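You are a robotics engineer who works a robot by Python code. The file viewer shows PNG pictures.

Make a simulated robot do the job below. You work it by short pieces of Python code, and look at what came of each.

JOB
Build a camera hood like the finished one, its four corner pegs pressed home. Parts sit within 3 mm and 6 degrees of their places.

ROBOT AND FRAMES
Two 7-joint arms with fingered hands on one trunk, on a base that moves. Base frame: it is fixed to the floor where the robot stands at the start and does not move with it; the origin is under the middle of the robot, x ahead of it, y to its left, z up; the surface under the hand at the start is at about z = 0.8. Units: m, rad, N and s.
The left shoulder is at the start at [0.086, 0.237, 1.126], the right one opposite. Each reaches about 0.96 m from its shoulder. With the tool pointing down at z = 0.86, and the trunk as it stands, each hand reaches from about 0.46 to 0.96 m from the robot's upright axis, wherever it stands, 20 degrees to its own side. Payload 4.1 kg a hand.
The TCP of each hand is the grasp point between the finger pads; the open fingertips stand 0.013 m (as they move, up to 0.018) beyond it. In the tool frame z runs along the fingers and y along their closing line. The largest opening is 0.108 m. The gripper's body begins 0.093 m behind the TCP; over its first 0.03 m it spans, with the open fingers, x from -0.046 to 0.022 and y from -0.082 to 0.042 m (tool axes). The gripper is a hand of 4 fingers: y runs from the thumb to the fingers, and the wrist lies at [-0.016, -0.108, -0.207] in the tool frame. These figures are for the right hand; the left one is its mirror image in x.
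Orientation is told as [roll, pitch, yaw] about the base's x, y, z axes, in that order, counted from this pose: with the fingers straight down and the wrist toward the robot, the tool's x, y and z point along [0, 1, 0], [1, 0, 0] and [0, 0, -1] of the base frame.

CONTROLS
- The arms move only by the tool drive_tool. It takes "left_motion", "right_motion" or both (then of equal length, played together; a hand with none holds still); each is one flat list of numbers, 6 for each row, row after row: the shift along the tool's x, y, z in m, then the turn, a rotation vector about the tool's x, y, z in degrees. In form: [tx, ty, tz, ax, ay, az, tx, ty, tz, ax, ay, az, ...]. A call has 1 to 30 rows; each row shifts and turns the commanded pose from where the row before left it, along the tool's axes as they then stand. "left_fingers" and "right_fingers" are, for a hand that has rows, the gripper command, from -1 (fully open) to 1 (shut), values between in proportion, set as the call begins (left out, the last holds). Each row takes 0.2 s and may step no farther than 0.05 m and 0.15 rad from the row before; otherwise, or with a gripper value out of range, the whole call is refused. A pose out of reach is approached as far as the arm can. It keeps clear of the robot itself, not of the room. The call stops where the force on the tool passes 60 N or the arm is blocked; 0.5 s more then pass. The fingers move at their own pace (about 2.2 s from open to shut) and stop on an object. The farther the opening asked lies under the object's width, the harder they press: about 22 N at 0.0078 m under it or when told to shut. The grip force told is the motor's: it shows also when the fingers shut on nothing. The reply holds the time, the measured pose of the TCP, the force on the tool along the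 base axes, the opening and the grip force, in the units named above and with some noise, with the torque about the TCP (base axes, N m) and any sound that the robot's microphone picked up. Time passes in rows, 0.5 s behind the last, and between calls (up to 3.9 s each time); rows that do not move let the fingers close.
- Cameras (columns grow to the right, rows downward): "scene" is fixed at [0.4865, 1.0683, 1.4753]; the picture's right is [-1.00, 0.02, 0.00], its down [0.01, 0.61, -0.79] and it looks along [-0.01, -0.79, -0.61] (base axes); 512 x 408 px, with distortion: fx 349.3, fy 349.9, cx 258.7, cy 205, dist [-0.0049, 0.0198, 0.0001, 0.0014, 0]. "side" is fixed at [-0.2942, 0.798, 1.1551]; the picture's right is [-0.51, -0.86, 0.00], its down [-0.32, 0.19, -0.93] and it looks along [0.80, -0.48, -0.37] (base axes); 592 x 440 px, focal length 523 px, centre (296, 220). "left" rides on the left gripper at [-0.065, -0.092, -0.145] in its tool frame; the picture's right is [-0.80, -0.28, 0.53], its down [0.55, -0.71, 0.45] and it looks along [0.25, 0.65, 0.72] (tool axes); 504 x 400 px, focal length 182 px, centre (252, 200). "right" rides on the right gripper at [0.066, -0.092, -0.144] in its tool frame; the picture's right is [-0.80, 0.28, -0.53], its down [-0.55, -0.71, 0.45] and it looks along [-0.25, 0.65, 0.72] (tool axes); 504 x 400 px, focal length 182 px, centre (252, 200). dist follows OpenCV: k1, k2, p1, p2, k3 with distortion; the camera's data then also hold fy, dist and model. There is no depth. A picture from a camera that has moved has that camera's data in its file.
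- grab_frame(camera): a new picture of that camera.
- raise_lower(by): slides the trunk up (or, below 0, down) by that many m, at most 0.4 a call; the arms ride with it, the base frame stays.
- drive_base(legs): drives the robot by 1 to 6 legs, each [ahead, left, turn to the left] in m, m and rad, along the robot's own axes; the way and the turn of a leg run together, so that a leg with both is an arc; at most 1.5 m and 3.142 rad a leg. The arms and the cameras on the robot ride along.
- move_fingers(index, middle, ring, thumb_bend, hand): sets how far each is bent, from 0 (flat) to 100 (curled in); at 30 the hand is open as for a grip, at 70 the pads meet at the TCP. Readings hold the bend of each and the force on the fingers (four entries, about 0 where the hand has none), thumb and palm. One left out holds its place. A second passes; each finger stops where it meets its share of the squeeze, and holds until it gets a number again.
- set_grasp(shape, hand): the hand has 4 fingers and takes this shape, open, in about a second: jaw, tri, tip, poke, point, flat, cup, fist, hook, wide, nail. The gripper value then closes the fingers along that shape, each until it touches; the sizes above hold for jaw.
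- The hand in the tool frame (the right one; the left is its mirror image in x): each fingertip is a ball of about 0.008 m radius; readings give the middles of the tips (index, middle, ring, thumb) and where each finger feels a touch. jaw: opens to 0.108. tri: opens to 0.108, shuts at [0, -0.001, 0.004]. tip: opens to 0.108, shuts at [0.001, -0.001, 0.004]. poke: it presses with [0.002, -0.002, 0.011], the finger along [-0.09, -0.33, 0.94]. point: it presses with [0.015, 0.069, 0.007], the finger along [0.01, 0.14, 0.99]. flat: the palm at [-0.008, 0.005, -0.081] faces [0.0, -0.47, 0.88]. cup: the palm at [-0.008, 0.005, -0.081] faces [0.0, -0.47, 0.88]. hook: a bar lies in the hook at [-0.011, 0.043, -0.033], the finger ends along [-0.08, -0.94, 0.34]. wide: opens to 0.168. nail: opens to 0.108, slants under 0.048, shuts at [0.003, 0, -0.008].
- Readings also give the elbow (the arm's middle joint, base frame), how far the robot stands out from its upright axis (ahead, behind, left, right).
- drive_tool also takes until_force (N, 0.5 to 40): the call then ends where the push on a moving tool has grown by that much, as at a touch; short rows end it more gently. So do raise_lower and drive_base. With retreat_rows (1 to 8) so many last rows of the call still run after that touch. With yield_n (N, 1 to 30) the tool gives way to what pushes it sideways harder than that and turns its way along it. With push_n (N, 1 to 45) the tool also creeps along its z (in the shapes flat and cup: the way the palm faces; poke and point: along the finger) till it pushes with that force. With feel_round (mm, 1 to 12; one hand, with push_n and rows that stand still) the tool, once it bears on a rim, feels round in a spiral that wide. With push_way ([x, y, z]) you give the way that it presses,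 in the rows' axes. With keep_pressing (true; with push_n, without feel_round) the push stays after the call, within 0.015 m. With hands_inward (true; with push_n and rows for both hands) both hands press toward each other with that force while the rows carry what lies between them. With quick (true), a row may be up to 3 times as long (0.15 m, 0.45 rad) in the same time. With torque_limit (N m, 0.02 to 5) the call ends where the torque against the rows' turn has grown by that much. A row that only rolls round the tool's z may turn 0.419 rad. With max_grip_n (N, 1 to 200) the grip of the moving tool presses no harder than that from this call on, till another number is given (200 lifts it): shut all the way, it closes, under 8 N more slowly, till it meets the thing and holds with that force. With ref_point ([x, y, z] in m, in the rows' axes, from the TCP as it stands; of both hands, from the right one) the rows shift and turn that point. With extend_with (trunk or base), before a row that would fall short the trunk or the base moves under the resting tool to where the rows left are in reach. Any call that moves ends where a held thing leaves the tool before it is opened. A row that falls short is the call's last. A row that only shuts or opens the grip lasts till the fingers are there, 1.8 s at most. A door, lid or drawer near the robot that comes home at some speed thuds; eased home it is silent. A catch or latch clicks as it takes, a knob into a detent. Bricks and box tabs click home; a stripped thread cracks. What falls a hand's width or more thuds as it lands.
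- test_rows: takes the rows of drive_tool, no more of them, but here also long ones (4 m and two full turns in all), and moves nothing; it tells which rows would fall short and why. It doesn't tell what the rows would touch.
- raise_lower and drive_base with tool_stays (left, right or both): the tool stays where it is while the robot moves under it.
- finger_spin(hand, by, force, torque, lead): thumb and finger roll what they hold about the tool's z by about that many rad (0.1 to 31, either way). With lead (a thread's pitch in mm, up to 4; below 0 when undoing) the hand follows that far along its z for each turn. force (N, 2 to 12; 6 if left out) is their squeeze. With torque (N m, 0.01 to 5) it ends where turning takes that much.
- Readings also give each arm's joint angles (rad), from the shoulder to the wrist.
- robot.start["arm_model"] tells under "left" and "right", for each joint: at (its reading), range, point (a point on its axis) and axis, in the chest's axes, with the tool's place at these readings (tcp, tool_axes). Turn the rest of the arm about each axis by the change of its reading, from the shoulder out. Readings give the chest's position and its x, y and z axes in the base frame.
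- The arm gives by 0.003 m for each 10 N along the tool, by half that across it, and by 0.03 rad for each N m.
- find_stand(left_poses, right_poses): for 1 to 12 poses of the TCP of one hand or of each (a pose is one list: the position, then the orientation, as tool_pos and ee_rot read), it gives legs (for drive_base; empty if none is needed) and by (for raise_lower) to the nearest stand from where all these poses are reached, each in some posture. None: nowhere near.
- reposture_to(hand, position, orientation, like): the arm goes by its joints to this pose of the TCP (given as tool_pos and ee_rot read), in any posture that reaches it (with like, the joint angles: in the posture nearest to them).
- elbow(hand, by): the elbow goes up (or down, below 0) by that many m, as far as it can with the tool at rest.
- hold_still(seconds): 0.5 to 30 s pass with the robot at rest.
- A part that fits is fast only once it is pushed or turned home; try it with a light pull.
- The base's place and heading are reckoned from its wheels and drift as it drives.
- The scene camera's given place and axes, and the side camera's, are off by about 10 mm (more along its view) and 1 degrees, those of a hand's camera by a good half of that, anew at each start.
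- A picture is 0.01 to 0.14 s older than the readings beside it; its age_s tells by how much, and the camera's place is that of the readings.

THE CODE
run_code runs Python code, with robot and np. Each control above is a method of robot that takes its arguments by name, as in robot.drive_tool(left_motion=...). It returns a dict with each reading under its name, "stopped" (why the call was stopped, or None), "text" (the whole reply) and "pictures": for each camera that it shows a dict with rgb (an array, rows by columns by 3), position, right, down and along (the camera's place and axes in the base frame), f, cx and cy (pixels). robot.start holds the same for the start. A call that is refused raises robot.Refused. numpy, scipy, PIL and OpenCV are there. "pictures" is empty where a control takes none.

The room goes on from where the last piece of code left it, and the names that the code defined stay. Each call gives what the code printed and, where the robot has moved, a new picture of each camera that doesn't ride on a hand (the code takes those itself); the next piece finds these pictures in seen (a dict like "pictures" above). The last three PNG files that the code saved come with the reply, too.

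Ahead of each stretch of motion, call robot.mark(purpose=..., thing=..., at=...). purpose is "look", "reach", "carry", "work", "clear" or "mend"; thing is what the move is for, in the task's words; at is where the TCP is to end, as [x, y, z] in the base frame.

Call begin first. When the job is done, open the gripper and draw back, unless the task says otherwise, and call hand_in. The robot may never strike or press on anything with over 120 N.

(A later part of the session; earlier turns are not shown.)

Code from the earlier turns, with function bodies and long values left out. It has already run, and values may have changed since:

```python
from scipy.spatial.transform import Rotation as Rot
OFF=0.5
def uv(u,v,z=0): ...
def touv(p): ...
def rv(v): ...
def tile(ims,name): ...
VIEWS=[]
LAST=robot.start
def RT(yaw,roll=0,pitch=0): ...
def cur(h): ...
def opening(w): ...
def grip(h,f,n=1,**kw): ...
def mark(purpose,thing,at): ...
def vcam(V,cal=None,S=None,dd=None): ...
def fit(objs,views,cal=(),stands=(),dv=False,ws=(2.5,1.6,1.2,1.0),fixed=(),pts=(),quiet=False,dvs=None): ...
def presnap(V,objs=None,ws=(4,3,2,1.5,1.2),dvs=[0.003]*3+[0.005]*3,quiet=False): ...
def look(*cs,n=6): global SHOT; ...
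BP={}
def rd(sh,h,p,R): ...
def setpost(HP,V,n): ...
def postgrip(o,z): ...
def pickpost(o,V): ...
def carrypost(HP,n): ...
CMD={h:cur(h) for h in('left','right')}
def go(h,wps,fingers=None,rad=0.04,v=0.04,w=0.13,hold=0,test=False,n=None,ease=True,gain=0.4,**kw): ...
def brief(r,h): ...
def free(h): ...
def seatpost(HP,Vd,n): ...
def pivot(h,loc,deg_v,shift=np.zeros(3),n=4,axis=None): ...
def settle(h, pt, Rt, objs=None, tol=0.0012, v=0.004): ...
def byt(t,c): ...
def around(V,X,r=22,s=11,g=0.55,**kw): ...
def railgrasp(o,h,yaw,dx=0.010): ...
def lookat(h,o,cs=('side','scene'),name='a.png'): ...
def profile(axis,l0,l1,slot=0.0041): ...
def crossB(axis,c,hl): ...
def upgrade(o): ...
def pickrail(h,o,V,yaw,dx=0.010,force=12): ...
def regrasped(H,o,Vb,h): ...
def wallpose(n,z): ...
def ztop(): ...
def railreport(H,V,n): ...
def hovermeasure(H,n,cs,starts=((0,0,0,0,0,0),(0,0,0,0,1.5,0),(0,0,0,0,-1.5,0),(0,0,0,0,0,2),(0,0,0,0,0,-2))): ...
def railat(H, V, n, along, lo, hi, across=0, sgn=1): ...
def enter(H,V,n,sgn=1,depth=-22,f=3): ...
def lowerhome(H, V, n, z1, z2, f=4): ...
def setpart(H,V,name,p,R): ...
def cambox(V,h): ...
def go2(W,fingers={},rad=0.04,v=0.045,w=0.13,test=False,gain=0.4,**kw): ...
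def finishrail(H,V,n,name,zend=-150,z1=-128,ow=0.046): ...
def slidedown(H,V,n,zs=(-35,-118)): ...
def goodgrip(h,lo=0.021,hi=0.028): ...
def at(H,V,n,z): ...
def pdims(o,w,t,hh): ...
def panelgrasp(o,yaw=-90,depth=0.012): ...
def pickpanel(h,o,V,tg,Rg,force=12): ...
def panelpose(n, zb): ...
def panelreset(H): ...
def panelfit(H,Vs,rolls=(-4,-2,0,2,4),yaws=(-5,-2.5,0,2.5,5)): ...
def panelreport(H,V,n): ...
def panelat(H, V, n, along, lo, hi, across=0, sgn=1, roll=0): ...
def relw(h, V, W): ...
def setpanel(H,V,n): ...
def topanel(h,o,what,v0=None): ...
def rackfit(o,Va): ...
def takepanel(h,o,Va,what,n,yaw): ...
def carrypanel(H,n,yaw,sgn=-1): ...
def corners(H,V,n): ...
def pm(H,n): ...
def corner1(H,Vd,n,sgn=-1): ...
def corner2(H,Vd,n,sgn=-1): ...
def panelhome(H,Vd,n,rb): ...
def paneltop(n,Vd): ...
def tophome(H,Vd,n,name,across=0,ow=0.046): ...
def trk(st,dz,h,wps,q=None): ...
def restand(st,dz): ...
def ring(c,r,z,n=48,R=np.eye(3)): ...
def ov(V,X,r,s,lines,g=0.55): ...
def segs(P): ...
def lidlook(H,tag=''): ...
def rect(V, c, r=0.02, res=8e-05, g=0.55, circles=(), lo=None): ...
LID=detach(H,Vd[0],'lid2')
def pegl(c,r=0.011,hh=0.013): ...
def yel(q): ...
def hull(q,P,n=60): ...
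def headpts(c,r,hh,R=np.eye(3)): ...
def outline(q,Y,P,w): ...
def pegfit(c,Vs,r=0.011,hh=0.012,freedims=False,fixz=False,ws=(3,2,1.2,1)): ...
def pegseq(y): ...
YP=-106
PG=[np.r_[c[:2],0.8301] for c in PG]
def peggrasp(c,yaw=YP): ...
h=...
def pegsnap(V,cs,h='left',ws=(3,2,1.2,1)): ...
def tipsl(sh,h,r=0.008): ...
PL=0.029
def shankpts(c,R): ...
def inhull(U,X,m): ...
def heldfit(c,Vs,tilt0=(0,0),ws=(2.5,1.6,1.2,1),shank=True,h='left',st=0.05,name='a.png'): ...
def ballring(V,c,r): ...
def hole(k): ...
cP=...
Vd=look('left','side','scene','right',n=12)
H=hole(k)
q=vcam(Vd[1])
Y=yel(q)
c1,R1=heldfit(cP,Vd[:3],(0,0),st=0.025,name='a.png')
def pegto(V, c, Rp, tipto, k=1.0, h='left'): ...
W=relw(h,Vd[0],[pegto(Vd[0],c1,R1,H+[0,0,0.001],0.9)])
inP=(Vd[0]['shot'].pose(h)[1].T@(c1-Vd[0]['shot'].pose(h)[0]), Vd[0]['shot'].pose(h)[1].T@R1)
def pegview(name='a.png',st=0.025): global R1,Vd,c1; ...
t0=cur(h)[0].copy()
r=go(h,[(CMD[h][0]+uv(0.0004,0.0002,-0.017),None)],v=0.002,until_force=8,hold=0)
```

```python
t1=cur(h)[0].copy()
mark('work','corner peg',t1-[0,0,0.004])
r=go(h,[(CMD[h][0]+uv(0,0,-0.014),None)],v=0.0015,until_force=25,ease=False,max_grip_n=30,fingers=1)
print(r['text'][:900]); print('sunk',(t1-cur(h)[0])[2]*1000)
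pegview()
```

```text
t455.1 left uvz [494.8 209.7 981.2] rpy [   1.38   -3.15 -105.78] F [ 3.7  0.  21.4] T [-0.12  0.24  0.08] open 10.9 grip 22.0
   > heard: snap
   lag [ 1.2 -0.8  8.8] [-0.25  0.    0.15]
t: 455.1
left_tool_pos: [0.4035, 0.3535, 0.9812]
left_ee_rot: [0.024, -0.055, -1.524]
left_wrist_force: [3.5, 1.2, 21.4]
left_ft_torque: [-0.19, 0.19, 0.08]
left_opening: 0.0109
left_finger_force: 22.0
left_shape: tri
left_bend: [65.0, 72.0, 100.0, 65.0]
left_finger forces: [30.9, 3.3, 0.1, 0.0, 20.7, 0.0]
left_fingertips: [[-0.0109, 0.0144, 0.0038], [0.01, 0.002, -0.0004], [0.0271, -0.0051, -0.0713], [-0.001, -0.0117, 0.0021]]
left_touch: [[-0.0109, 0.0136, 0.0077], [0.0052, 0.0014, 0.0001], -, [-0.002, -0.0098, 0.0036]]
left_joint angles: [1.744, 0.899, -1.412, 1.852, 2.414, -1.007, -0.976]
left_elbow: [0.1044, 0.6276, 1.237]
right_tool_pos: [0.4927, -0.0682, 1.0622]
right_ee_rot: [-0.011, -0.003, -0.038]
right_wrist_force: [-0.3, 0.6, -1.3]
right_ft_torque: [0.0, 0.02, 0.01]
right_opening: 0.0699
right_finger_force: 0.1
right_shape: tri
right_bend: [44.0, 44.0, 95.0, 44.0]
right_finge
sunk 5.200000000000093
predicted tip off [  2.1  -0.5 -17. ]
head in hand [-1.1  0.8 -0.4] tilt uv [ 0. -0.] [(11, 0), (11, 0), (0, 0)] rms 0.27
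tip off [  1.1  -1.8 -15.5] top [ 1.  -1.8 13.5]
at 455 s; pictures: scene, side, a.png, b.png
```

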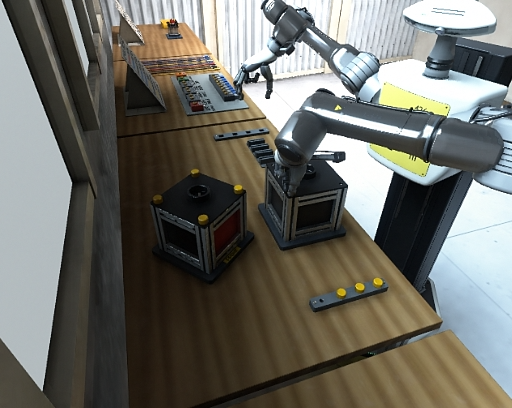

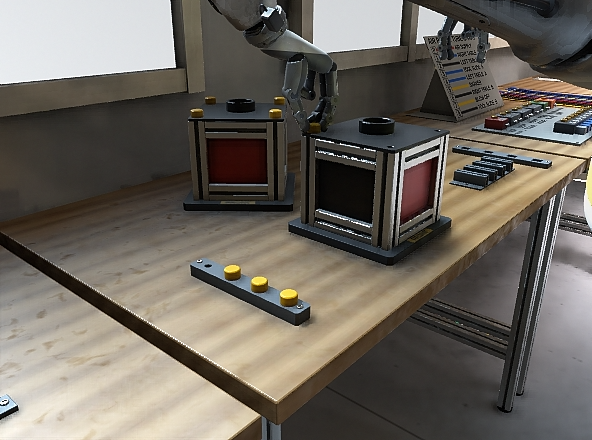

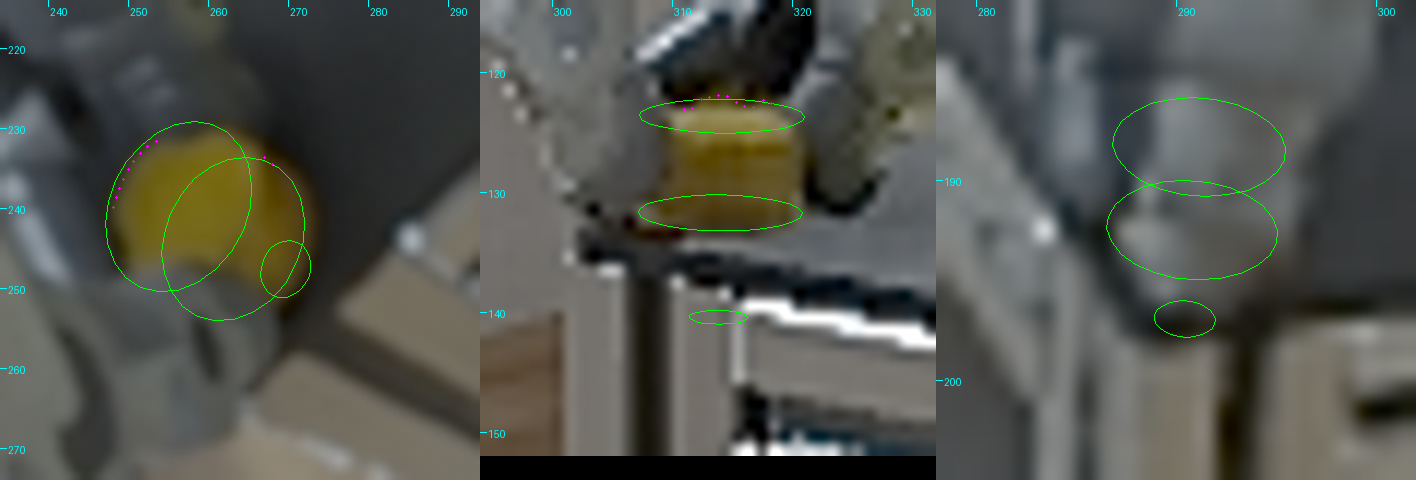

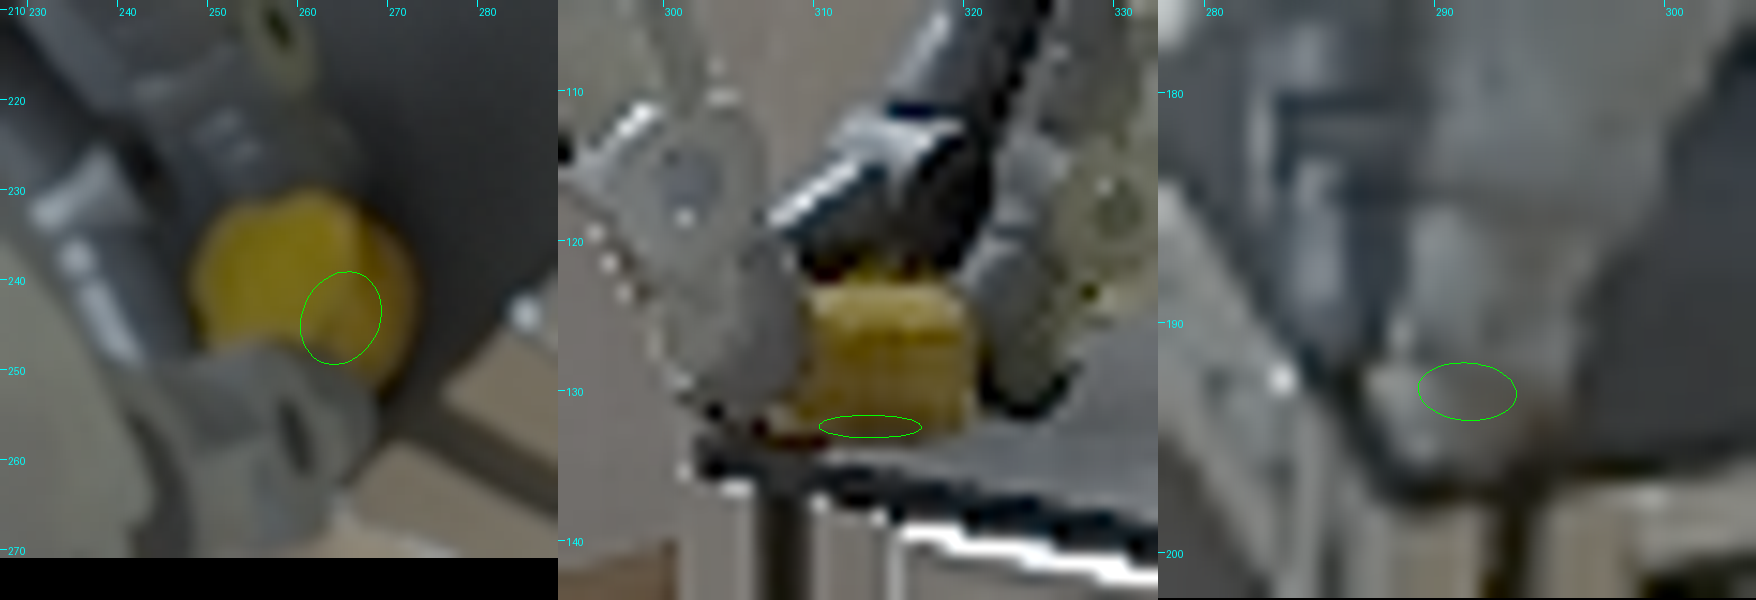

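```python
mark('work','corner peg',cur(h)[0]+[0,0,0.001])
r=go(h,[(CMD[h][0]+uv(0,0,0.0105),None)],v=0.003,hold=2,max_grip_n=18)
print(r['left_finger forces'],r['left_fingertips'],r['left_touch'])
pegview()
```

```text
t457.2 left uvz [493.8 210.4 981.8] rpy [   1.2    -2.86 -106.13] F [ 0.9  1.5 -0.3] T [-0.07  0.08 -0.02] open 7.9 grip 17.6
   lag [-0.3  0.3 -1.1] [ 0.17  0.09 -0.26]
[16.9, 5.5, 0.0, 0.0, 13.3, 0.0] [[-0.009, 0.0152, 0.0055], [0.01, 0.002, -0.0004], [0.0271, -0.0051, -0.0713], [-0.001, -0.0117, 0.0021]] [[-0.0099, 0.0136, 0.0073], [0.0062, 0.0029, 0.0043], None, [-0.0017, -0.0073, 0.0014]]
predicted tip off [  0.9  -0.7 -16.2]
head in hand [-1.7  0.7  0.5] tilt uv [ 0. -0.] [(27, 0), (12, 0), (0, 0)] rms 0.31
tip off [ -0.6  -1.8 -15.7] top [-0.6 -1.8 13.3]
at 457 s; pictures: scene, side, a.png, b.png
```

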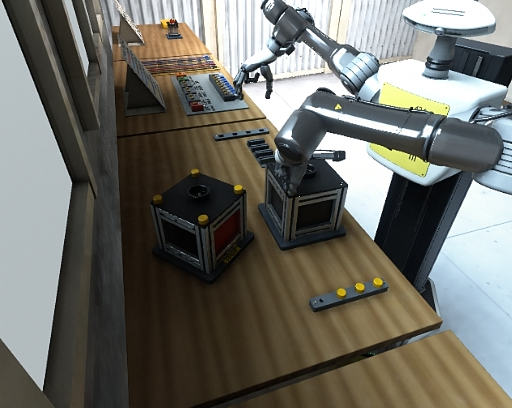

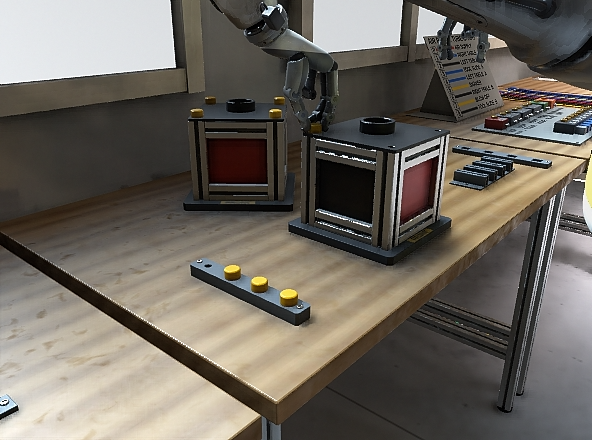

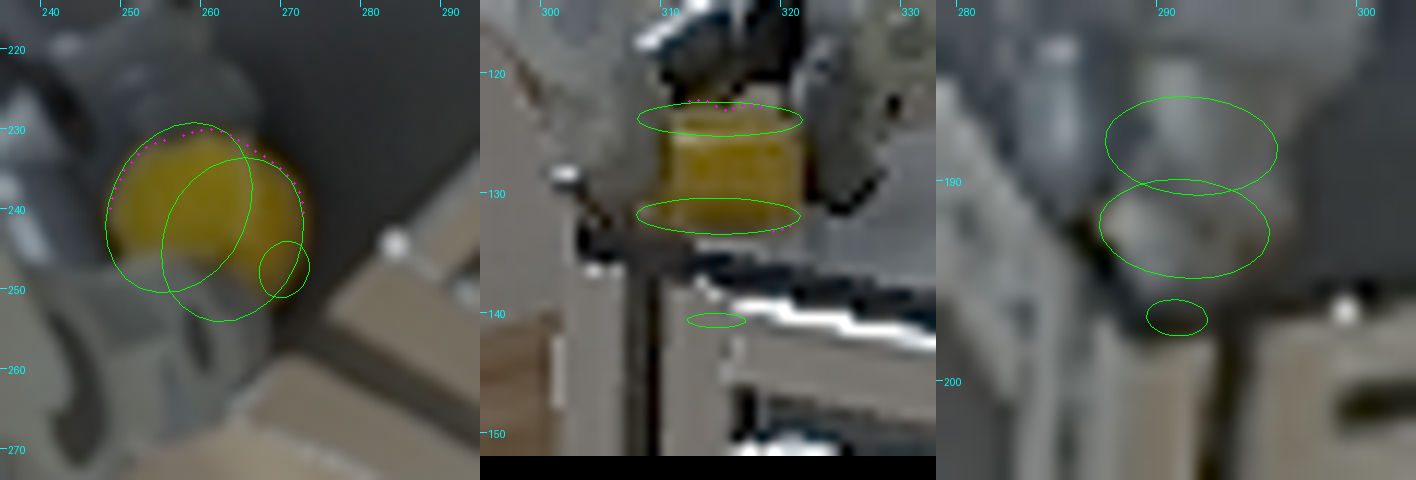

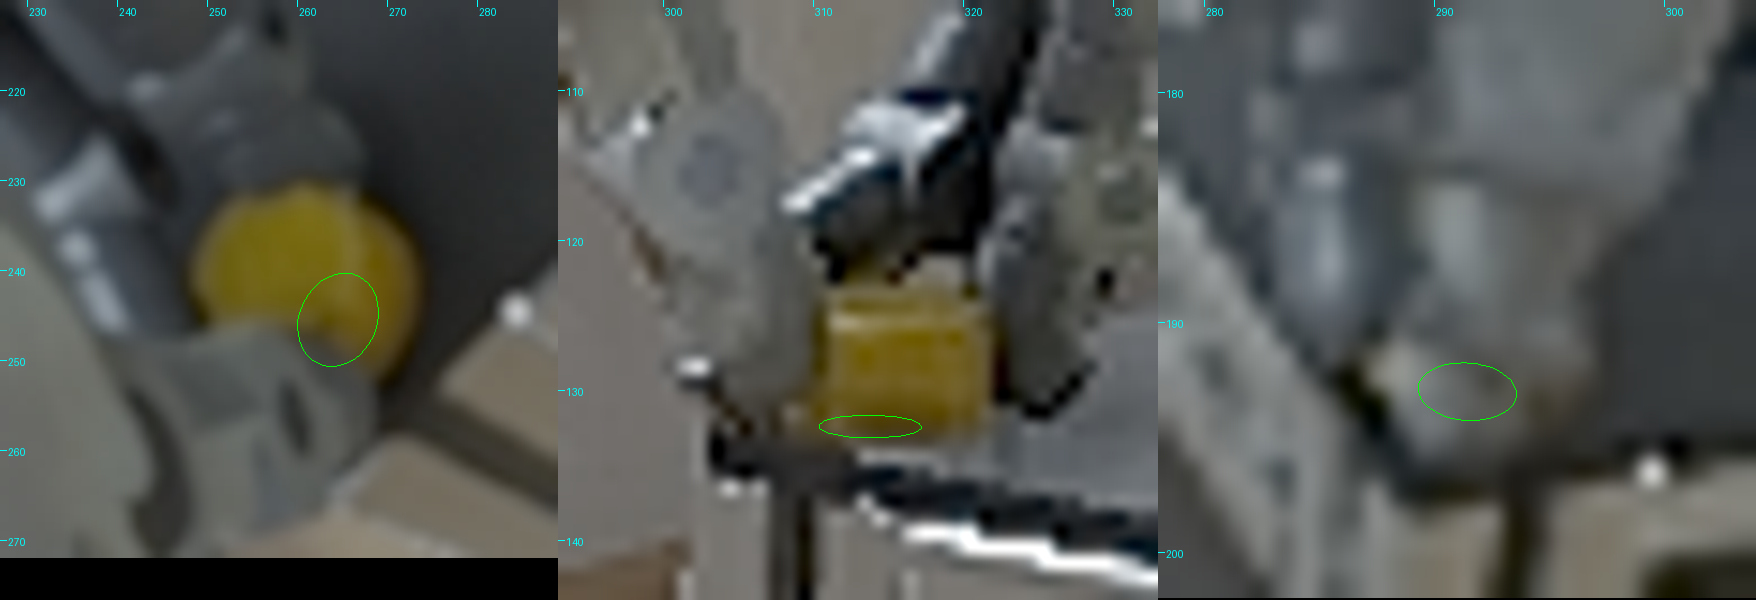

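```python
t2=cur(h)[0].copy()
mark('work','corner peg',t2+[0,0,0.001])
r=go(h,[(CMD[h][0]+uv(0,0,0.0022),None)],v=0.0006,ease=False,hold=2,until_force=3.5)
print(r['left_finger forces'],r['left_fingertips'],r['left_touch'],'rose',(cur(h)[0]-t2)[2]*1000)
pegview()
```

```text
t458.9 left uvz [494.4 209.1 983.6] rpy [   1.32   -2.81 -105.95] F [ 0.1  0.7 -2.6] T [-0.01  0.    0.  ] open 5.7 grip 17.9
   lag [ 0.4 -1.2 -1.1] [ 0.13 -0.07  0.02]
[12.8, 2.9, 0.0, 0.0, 13.5, 0.1] [[-0.0123, 0.0146, 0.0048], [0.0103, 0.0002, 0.0002], [0.0271, -0.0051, -0.0713], [-0.0008, -0.0097, 0.002]] [[-0.0109, 0.0128, 0.0049], [0.0041, 0.0029, 0.0018], None, [-0.0019, -0.0064, 0.0032]] rose 1.8000000000000238
predicted tip off [  1.   -1.  -14.7]
head in hand [-2.6  1.4  0.6] tilt uv [ 0.2 -0.4] [(5, 0), (13, 0), (0, 0)] rms 0.22
tip off [ -1.5  -2.7 -14.2] top [-1.7 -2.7 14.8]
at 459 s; pictures: scene, side, a.png, b.png
```

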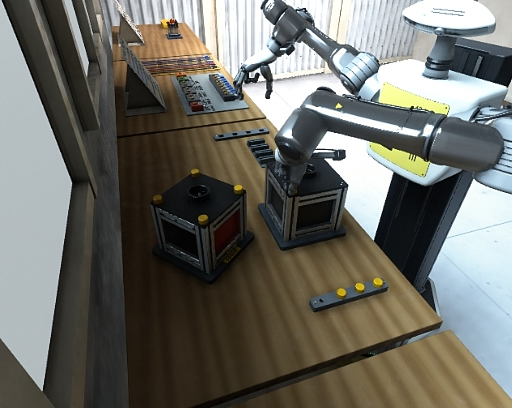

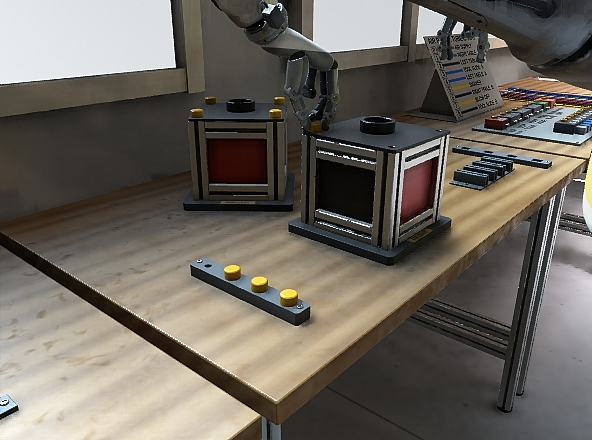

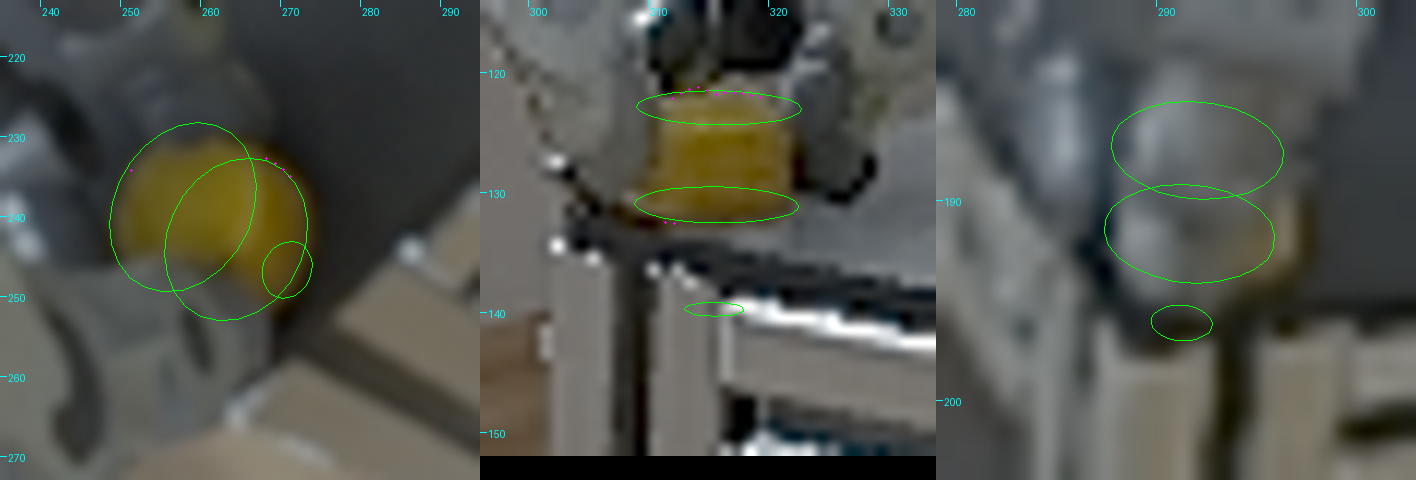

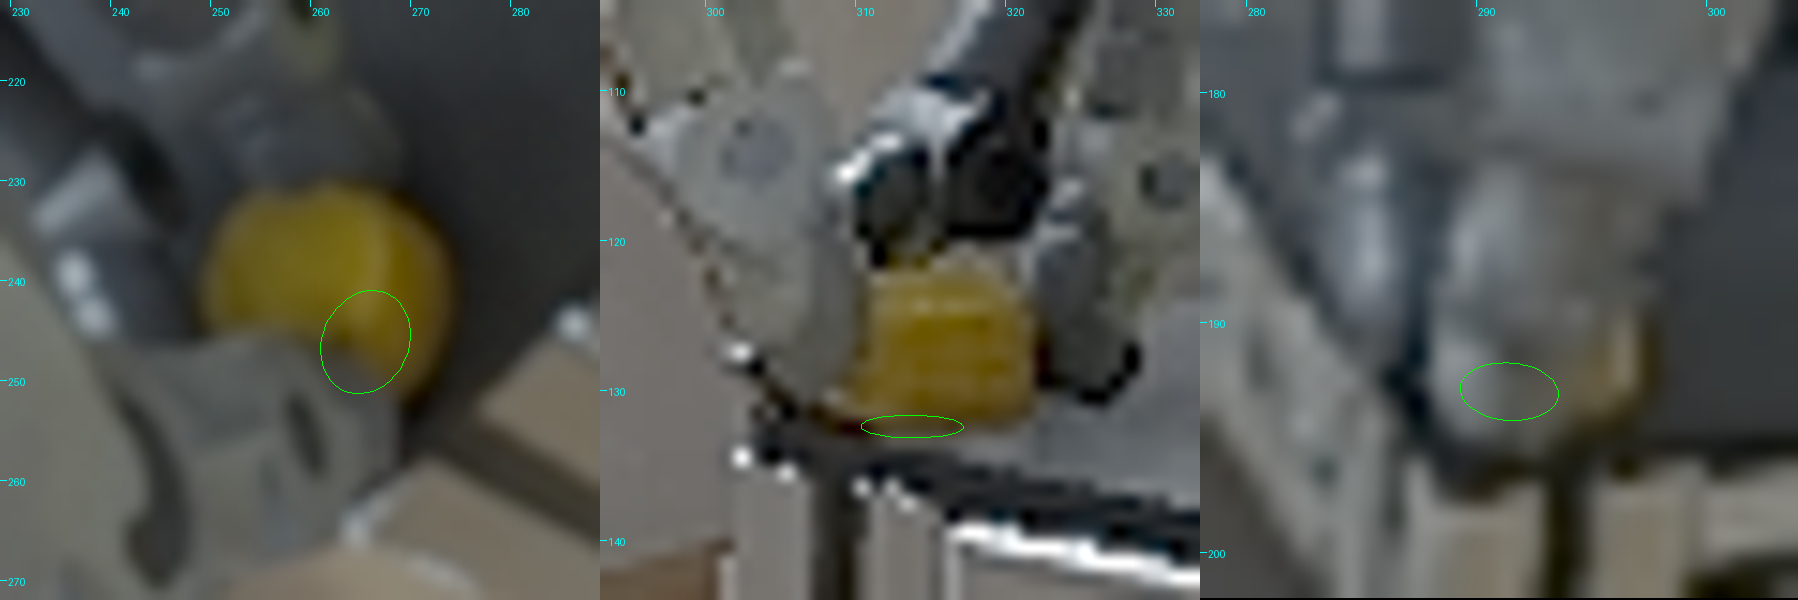

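```python
mark('work','corner peg',t2)
r=go(h,[(CMD[h][0]+uv(0,0.0008,-0.0042),None)],v=0.0015,ease=False,until_force=7)
mark('clear','corner peg',cur(h)[0])
r=grip(h,opening(0.036))
print(free(h),r['left_finger forces'],r['left_fingertips'])
pegview()
```

```text
t460.0 left uvz [493.5 210.2 982.3] rpy [   1.26   -3.04 -105.95] F [ 2.3 -0.7  6. ] T [-0.13  0.04  0.01] open 5.0 grip 18.2
   lag [-0.6 -0.4  2.3] [-0.13  0.07  0.01]
t462.1 left uvz [493.9 209.9 982.5] rpy [   1.38   -2.75 -106.01] F [ 0.9  0.9 -0.1] T [-0.01  0.01 -0.04] open 36.4 grip 0.0
True [0.0, 0.0, 0.0, 0.0, 0.0, 0.1] [[-0.0087, 0.0264, 0.0041], [0.0103, 0.0259, 0.005], [0.0265, -0.0075, -0.0605], [0.0024, -0.0259, 0.0035]]
predicted tip off [  1.1  -0.7 -15.4]
head in hand [-1.6  0.4  0.6] tilt uv [-0.9 -4.9] [(43, 0), (38, 0), (0, 0)] rms 0.37
tip off [  2.1  -2.1 -14.8] top [-0.3 -1.7 14.1]
at 462 s; pictures: scene, side, a.png, b.png
```

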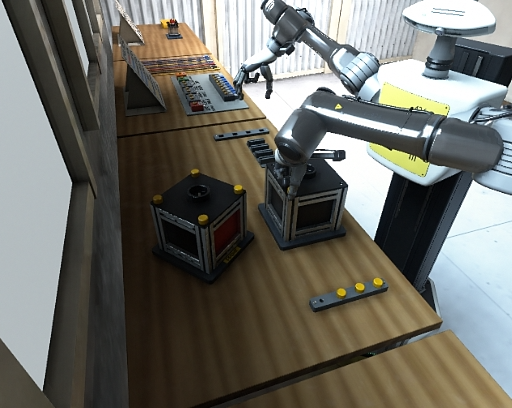

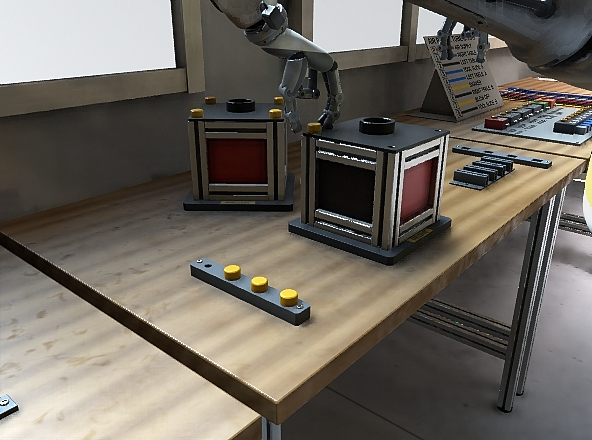

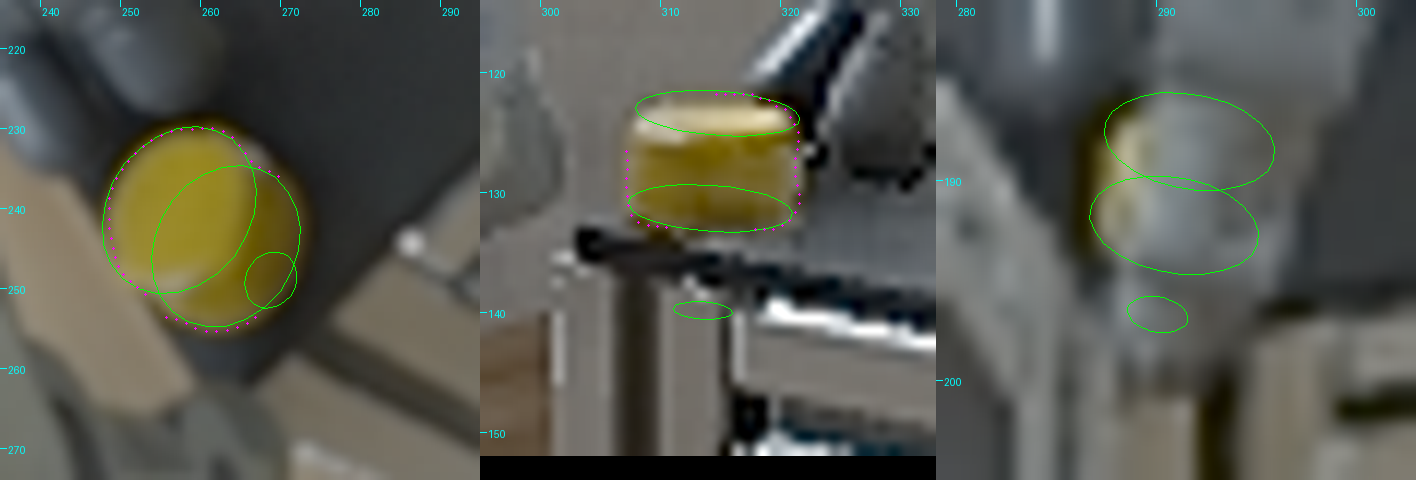

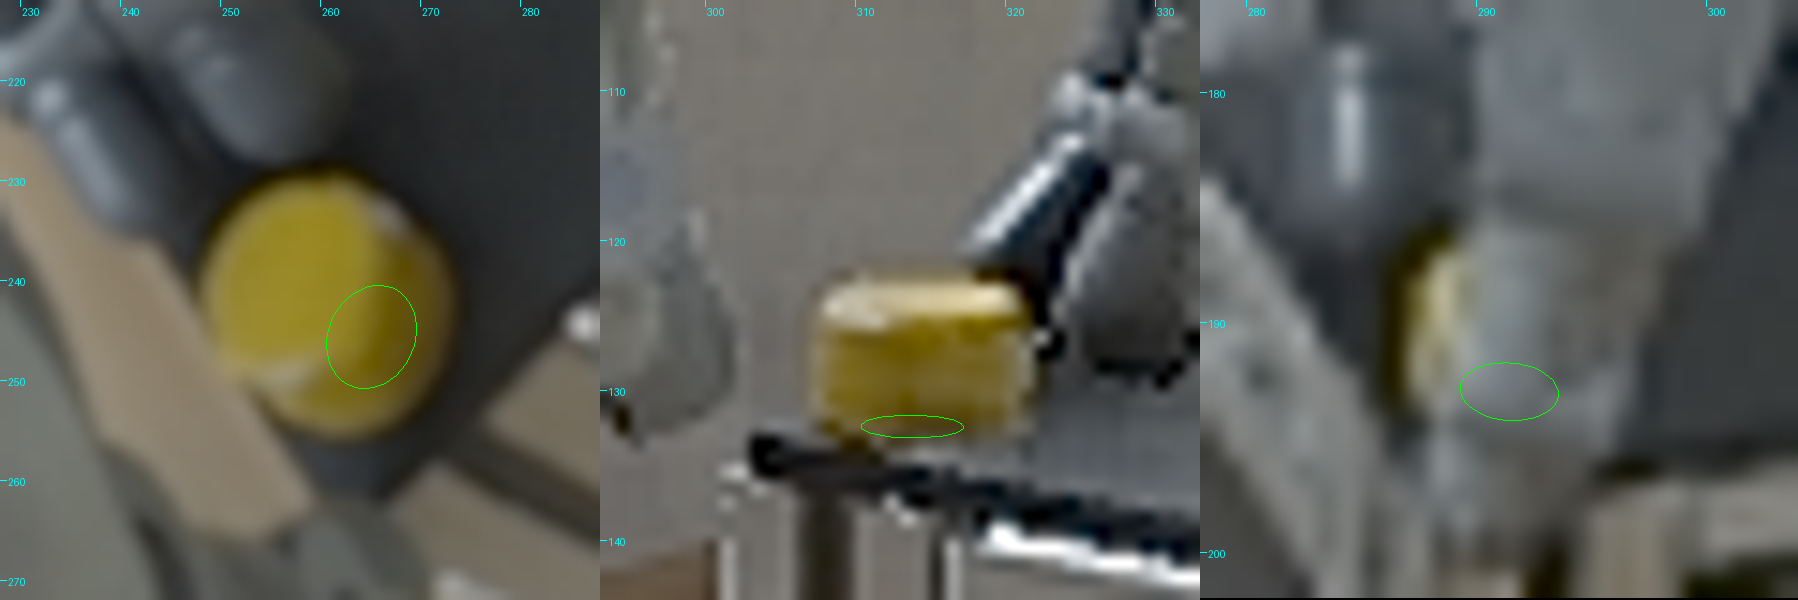

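```python
def peggrasp(c,yaw=YP):
    Rg=RT(yaw); return c-Rg@[0.0034,-0.0018,0.0]+[0,0,0.0008],Rg
j=2; pg,Rg=peggrasp(PG[j])
dlh=np.r_[uv(-0.004,0.0,0.001),0,0,0]
print([ (np.round(touv(V['shot'].dl['left'][:3])*1000,1),round(V['shot'].r['t'],1)) for V in VIEWS[-12:] if V['cam']=='left'])
p0=CMD[h][0]; u0=touv(p0)
W=[(p0+[0,0,0.045],None),(uv(touv(pg)[0]+0.02,0.33,1.025),Rg),(pg+[0,0,0.13],Rg),(pg-dlh[:3]+[0,0,0.028],Rg)]
print(go(h,W,test=True))
mark('reach','corner peg',W[-1][0])
r=go(h,W,v=0.035)
Vp=look('left','side','scene',n=10)
Vp[0]['shot'].dl[h]=dlh.copy()
for V in Vp: presnap(V)
pegsnap(Vp[0],PG[:j+1])
q=Vp[0]
tile([ov(Vp[0],PG[j],60,5,sum([pegl(c) for c in PG[:j+1]],[])),ov(Vp[1],PG[j],50,6,sum([pegl(c) for c in PG[:j+1]],[]))],'a.png')
```

```text
[(array([-3.5, -0.3,  1.5]), 455.1), (array([-3.7, -1.4,  1.7]), 457.2), (array([-4.3, -0.5,  1.4]), 458.9), (array([-3.6, -0.9,  1.8]), 462.1)]
True
t465.7 left uvz [448.5 433.1 859.6] rpy [   0.      0.23 -105.78] F [0.6 0.3 0.6] T [ 0.01 -0.   -0.01] open 36.4 grip 0.1
   lag [1.5 1.3 1.7] [ 0.22 -0.06  0.22]
rms px 0.80 n 662
 dl 465.7 left [-6.7  1.1 -0.4] [-2.6 -2.2 -0.7] sd [0.9 0.4 0.4 1.3 1.5 3.7]
rms px 0.39 n 1631
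rms px 0.42 n 1347
dl [-5.6  0.1  1.1] [-1.6 -3.7 -2.3] rms 0.26
at 466 s; pictures: scene, side, a.png
```

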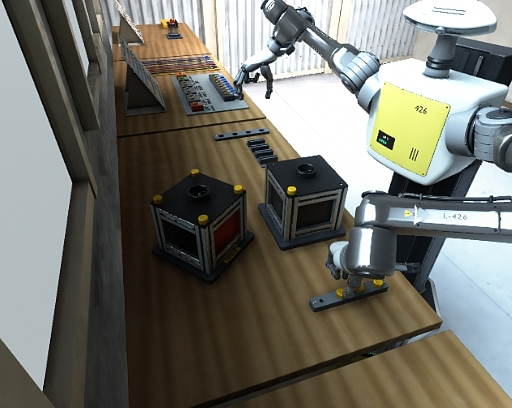

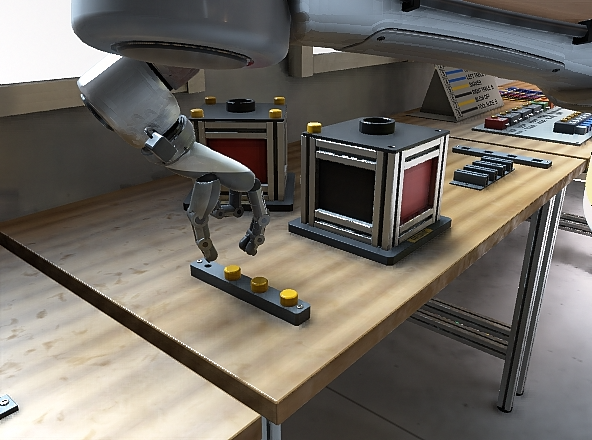

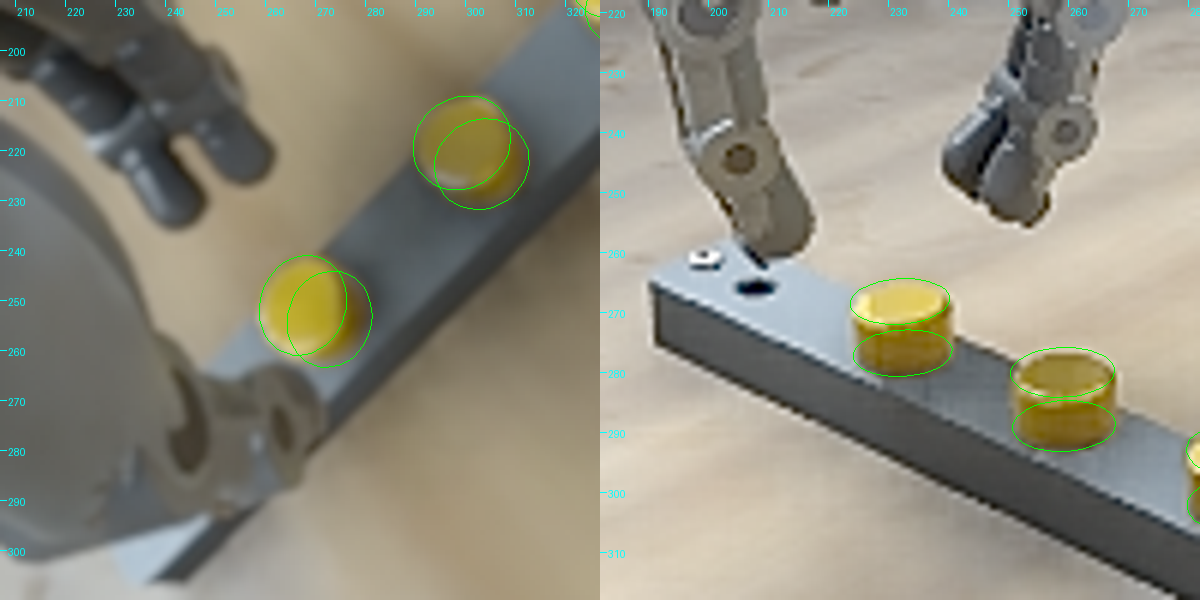

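```python
print('lid before',np.round(touv(LID.p)*1000,1))
fit([LID],Vp[1:3],dv=False)
print('lid',np.round(touv(LID.p)*1000,1),np.round(np.degrees(Rot.from_matrix(LID.R).as_rotvec()),2))
x,ns,rms=pegfit(H+[0,0,0.0135],Vp[1:3],0.0108,0.0128); print(np.round(touv(x[:3])*1000,1),ns,rms)
PEGS={'BL':x[:3]}
for kk in BP: print(kk,np.round(touv(BP[kk].p)*1000,1),np.round(touv(hole(kk))*1000,1))
W=relw(h,Vp[0],[rd(Vp[0]['shot'],h,pg,Rg)])
print(np.round(touv(W[0][0]-CMD[h][0])*1000,1))
mark('reach','corner peg',W[0][0])
r=go(h,W,v=0.008,until_force=4)
def inhand(c,cs,name='a.png'):
    global Vp
    dl0=Vp[0]['shot'].dl[h].copy(); Vp=look('left','side','scene',n=10); Vp[0]['shot'].dl[h]=dl0
    for V in Vp[1:]: presnap(V,quiet=True)
    pegsnap(Vp[0],cs); t,R=Vp[0]['shot'].pose(h); print('peg in hand',np.round(R.T@(c-t)*1000,1))
    tile([ov(Vp[0],c,40,7,sum([pegl(c) for c in cs],[])),ov(Vp[1],c,40,7,sum([pegl(c) for c in cs],[]))],name)
inhand(PG[j],PG[:j+1])
```

```text
lid before [419.2 140.6 969.6]
rms px 0.34 n 272
lid2    uvz [418.  140.4 969.6] rpy [ 0.    0.   -0.55] sd [0.33 0.41 0.15 4.72]
lid [418.  140.4 969.6] [ 0.    0.   17.95]
[489.2 209.6 983.5] [42, 60] 0.5833951515329984
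BL [489.  210.5 965.2] [488.9 210.2 969.6]
BR [489.9  69.9 965.3] [488.9  69.8 969.6]
FL [348.3 209.7 964.7] [348.5 210.2 969.6]
FR [349.   69.2 965.2] [348.3  69.9 969.6]
[  0.   -1.5 -29.8]
t467.4 left uvz [447.5 429.9 828.8] rpy [   0.      0.11 -105.84] F [0.9 0.2 0.8] T [-0.02 -0.02 -0.02] open 36.4 grip 0.1
   lag [-0.1 -1.  -0. ] [ 0.09 -0.24  0.16]
dl [-6.   0.7  2. ] [-1.4 -4.2 -3.1] rms 0.25
peg in hand [ 4.5 -3.3  0.7]
at 467 s; pictures: scene, side, a.png
```

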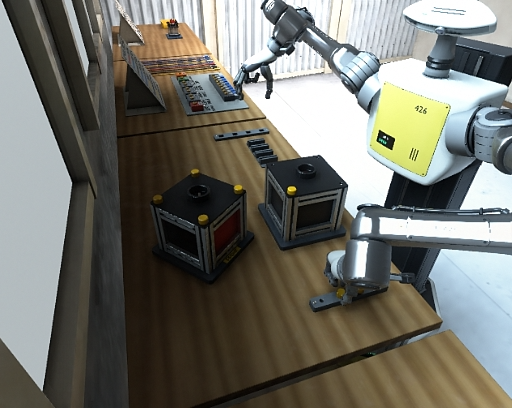

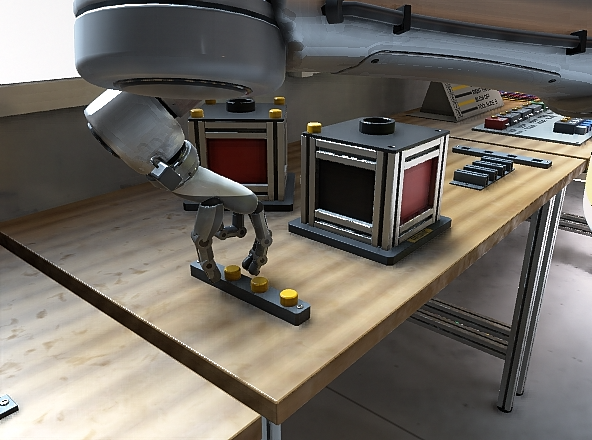

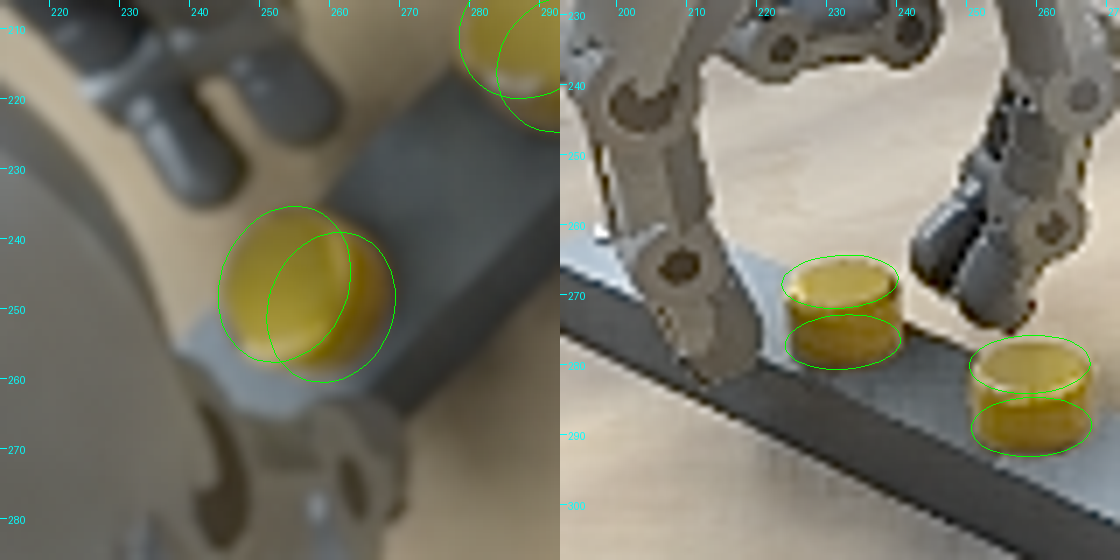

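```python
W=relw(h,Vp[0],[rd(Vp[0]['shot'],h,pg,Rg)])
dp=W[0][0]-CMD[h][0]; print(np.round(touv(dp)*1000,1))
mark('reach','corner peg',W[0][0])
r=go(h,[(CMD[h][0]+0.7*dp,None)],fingers=1,n=1,hold=4,max_grip_n=20)
print(r['left_finger forces'],r['left_fingertips'],r['left_bend'])
inhand(PG[j],PG[:j+1])
```

```text
[1.4 1.2 0.1]
t469.0 left uvz [447.5 432.  830.4] rpy [   0.11    0.06 -105.84] F [ 1.3 -3.1  2.2] T [-0.08 -0.03  0.  ] open 16.6 grip 19.3
   lag [-1.1  0.7  1.5] [-0.03 -0.24  0.1 ]
[6.9, 11.0, 0.1, 0.1, 15.7, 0.0] [[-0.01, 0.0138, 0.004], [0.0094, 0.015, 0.0044], [0.0265, -0.0071, -0.0639], [0.0002, -0.0134, 0.0017]] [66.0, 63.0, 97.0, 63.0]
dl [-5.   0.5  1. ] [-2.1 -2.  12.3] rms 0.37
peg in hand [ 4.1 -1.2  1.4]
at 469 s; pictures: scene, side, a.png
```

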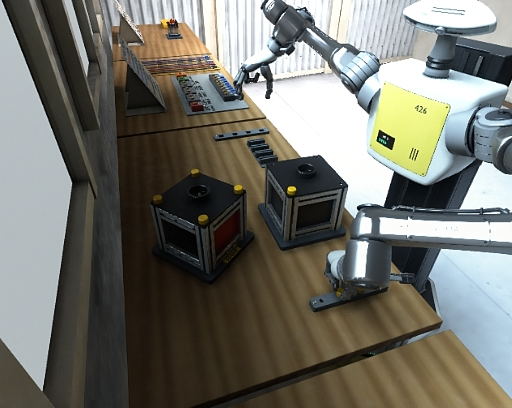

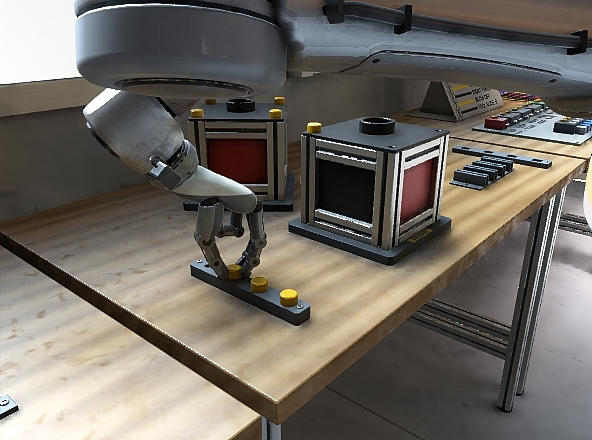

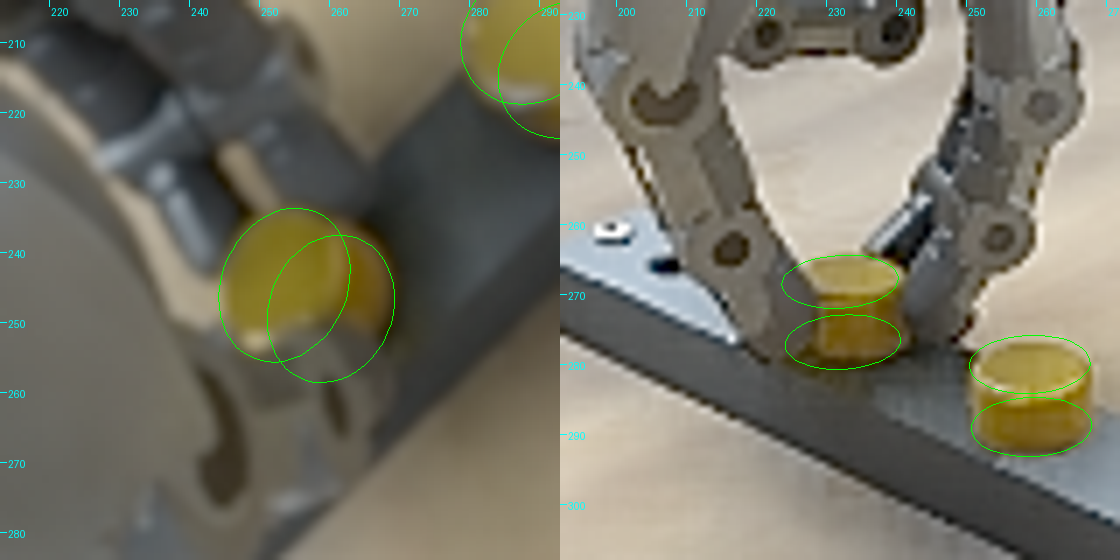

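```python
k='FR'; H=hole(k)
t,R=Vp[0]['shot'].pose(h); inP=(R.T@(PG[j]-t),R.T)
mark('carry','corner peg',H+[0,0,0.037])
r=go(h,[(CMD[h][0]+[0,0,0.034],None)],v=0.008,until_force=12)
print(r['left_finger forces'],r['left_fingertips'],r['left_bend'])
def lifted(rest):
    global Vd,inP,c1,R1
    dl0=Vp[0]['shot'].dl[h].copy(); Vd=look('left','side','scene',n=10); Vd[0]['shot'].dl[h]=dl0
    for V in Vd: presnap(V,quiet=True)
    if rest: pegsnap(Vd[0],rest)
    t,R=Vd[0]['shot'].pose(h); c0=t+R@inP[0]
    c1,R1=heldfit(c0,Vd,(0,0),st=0.04); inP=(R.T@(c1-t),R.T@R1)
lifted(PG[:j])
```

```text
t471.1 left uvz [448.3 431.8 863.4] rpy [  -0.06    0.   -106.01] F [-0.2 -0.7 -0.5] T [0.02 0.03 0.03] open 15.8 grip 14.1
   lag [ 0.1  0.3 -0.1] [-0.03  0.04 -0.11]
[5.4, 10.3, 0.0, 0.2, 12.3, 0.0] [[-0.009, 0.0136, 0.0037], [0.009, 0.0145, 0.0053], [0.0276, -0.0037, -0.0711], [0.0001, -0.015, 0.002]] [66.0, 64.0, 100.0, 63.0]
dl [-4.6 -1.1  0.8] [ 2.3 -1.4 -4.1] rms 0.31
head in hand [ 4.  -1.3  0.2] tilt uv [ 4.  -0.2] [(32, 0), (27, 32), (29, 0)] rms 0.35
at 471 s; pictures: scene, side, a.png
```

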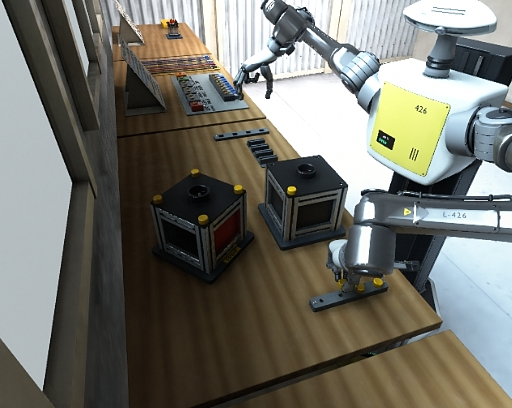

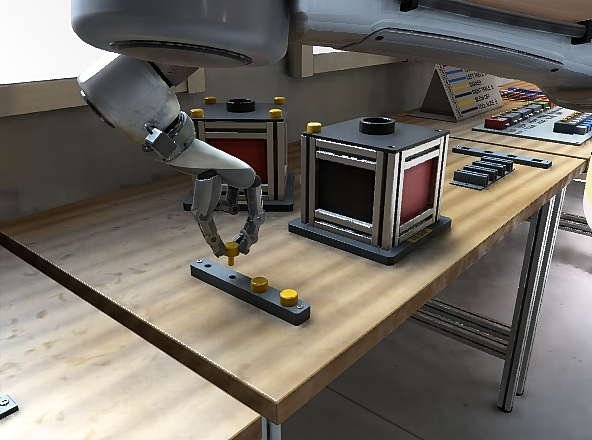

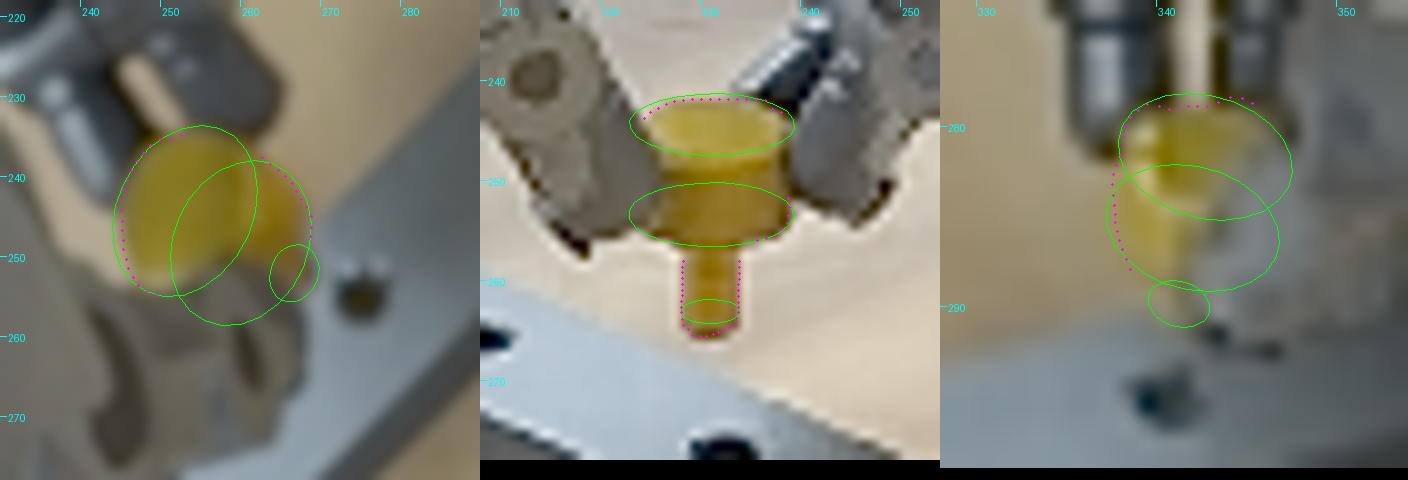

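```python
def overhole(H,dz,dl,kt=0.85):
    R0=RT(YP); ax=R0@inP[1]@[0,0,1]; D=rv(kt*np.cross(ax,[0,0,1])); R=D@R0
    tipl=inP[0]+inP[1]@[0,0,-PL]; return H+[0,0,dz]-R@tipl-dl[:3],rv(-dl[3:])@R
DLH=np.r_[uv(-0.0045,-0.001,0.0017),0.004,0,0]
pH,RH=overhole(H,0.008,DLH); p0=CMD[h][0]; a=touv(p0); b=touv(pH)
W=[(uv(a[0]-0.005,a[1]-0.01,0.96),None),(uv(0.41,0.32,1.04),RH),(uv(b[0],b[1]+0.04,1.045),RH),(pH+[0,0,0.02],RH),(pH,RH)]
print(go(h,W,test=True))
mark('carry','corner peg',pH)
r=go(h,W,v=0.035)
Vd[0]['shot'].dl[h]=DLH.copy()
pegview()
```

```text
True
t475.0 left uvz [ 347.2   72.7 1005.2] rpy [   0.69   -3.21 -106.35] F [ 1.   0.5 -0.2] T [-0.01  0.01  0.04] open 14.2 grip 14.7
   lag [-1.4  2.2  0. ] [ 0.22  0.02 -0.34]
predicted tip off [0.  3.2 7.1]
head in hand [ 3.9 -1.  -0.6] tilt uv [-0.7  0. ] [(29, 3), (15, 37), (4, 0)] rms 0.50
tip off [-0.1  2.4  8. ] top [-0.1  2.8 37. ]
at 475 s; pictures: scene, side, a.png, b.png
```

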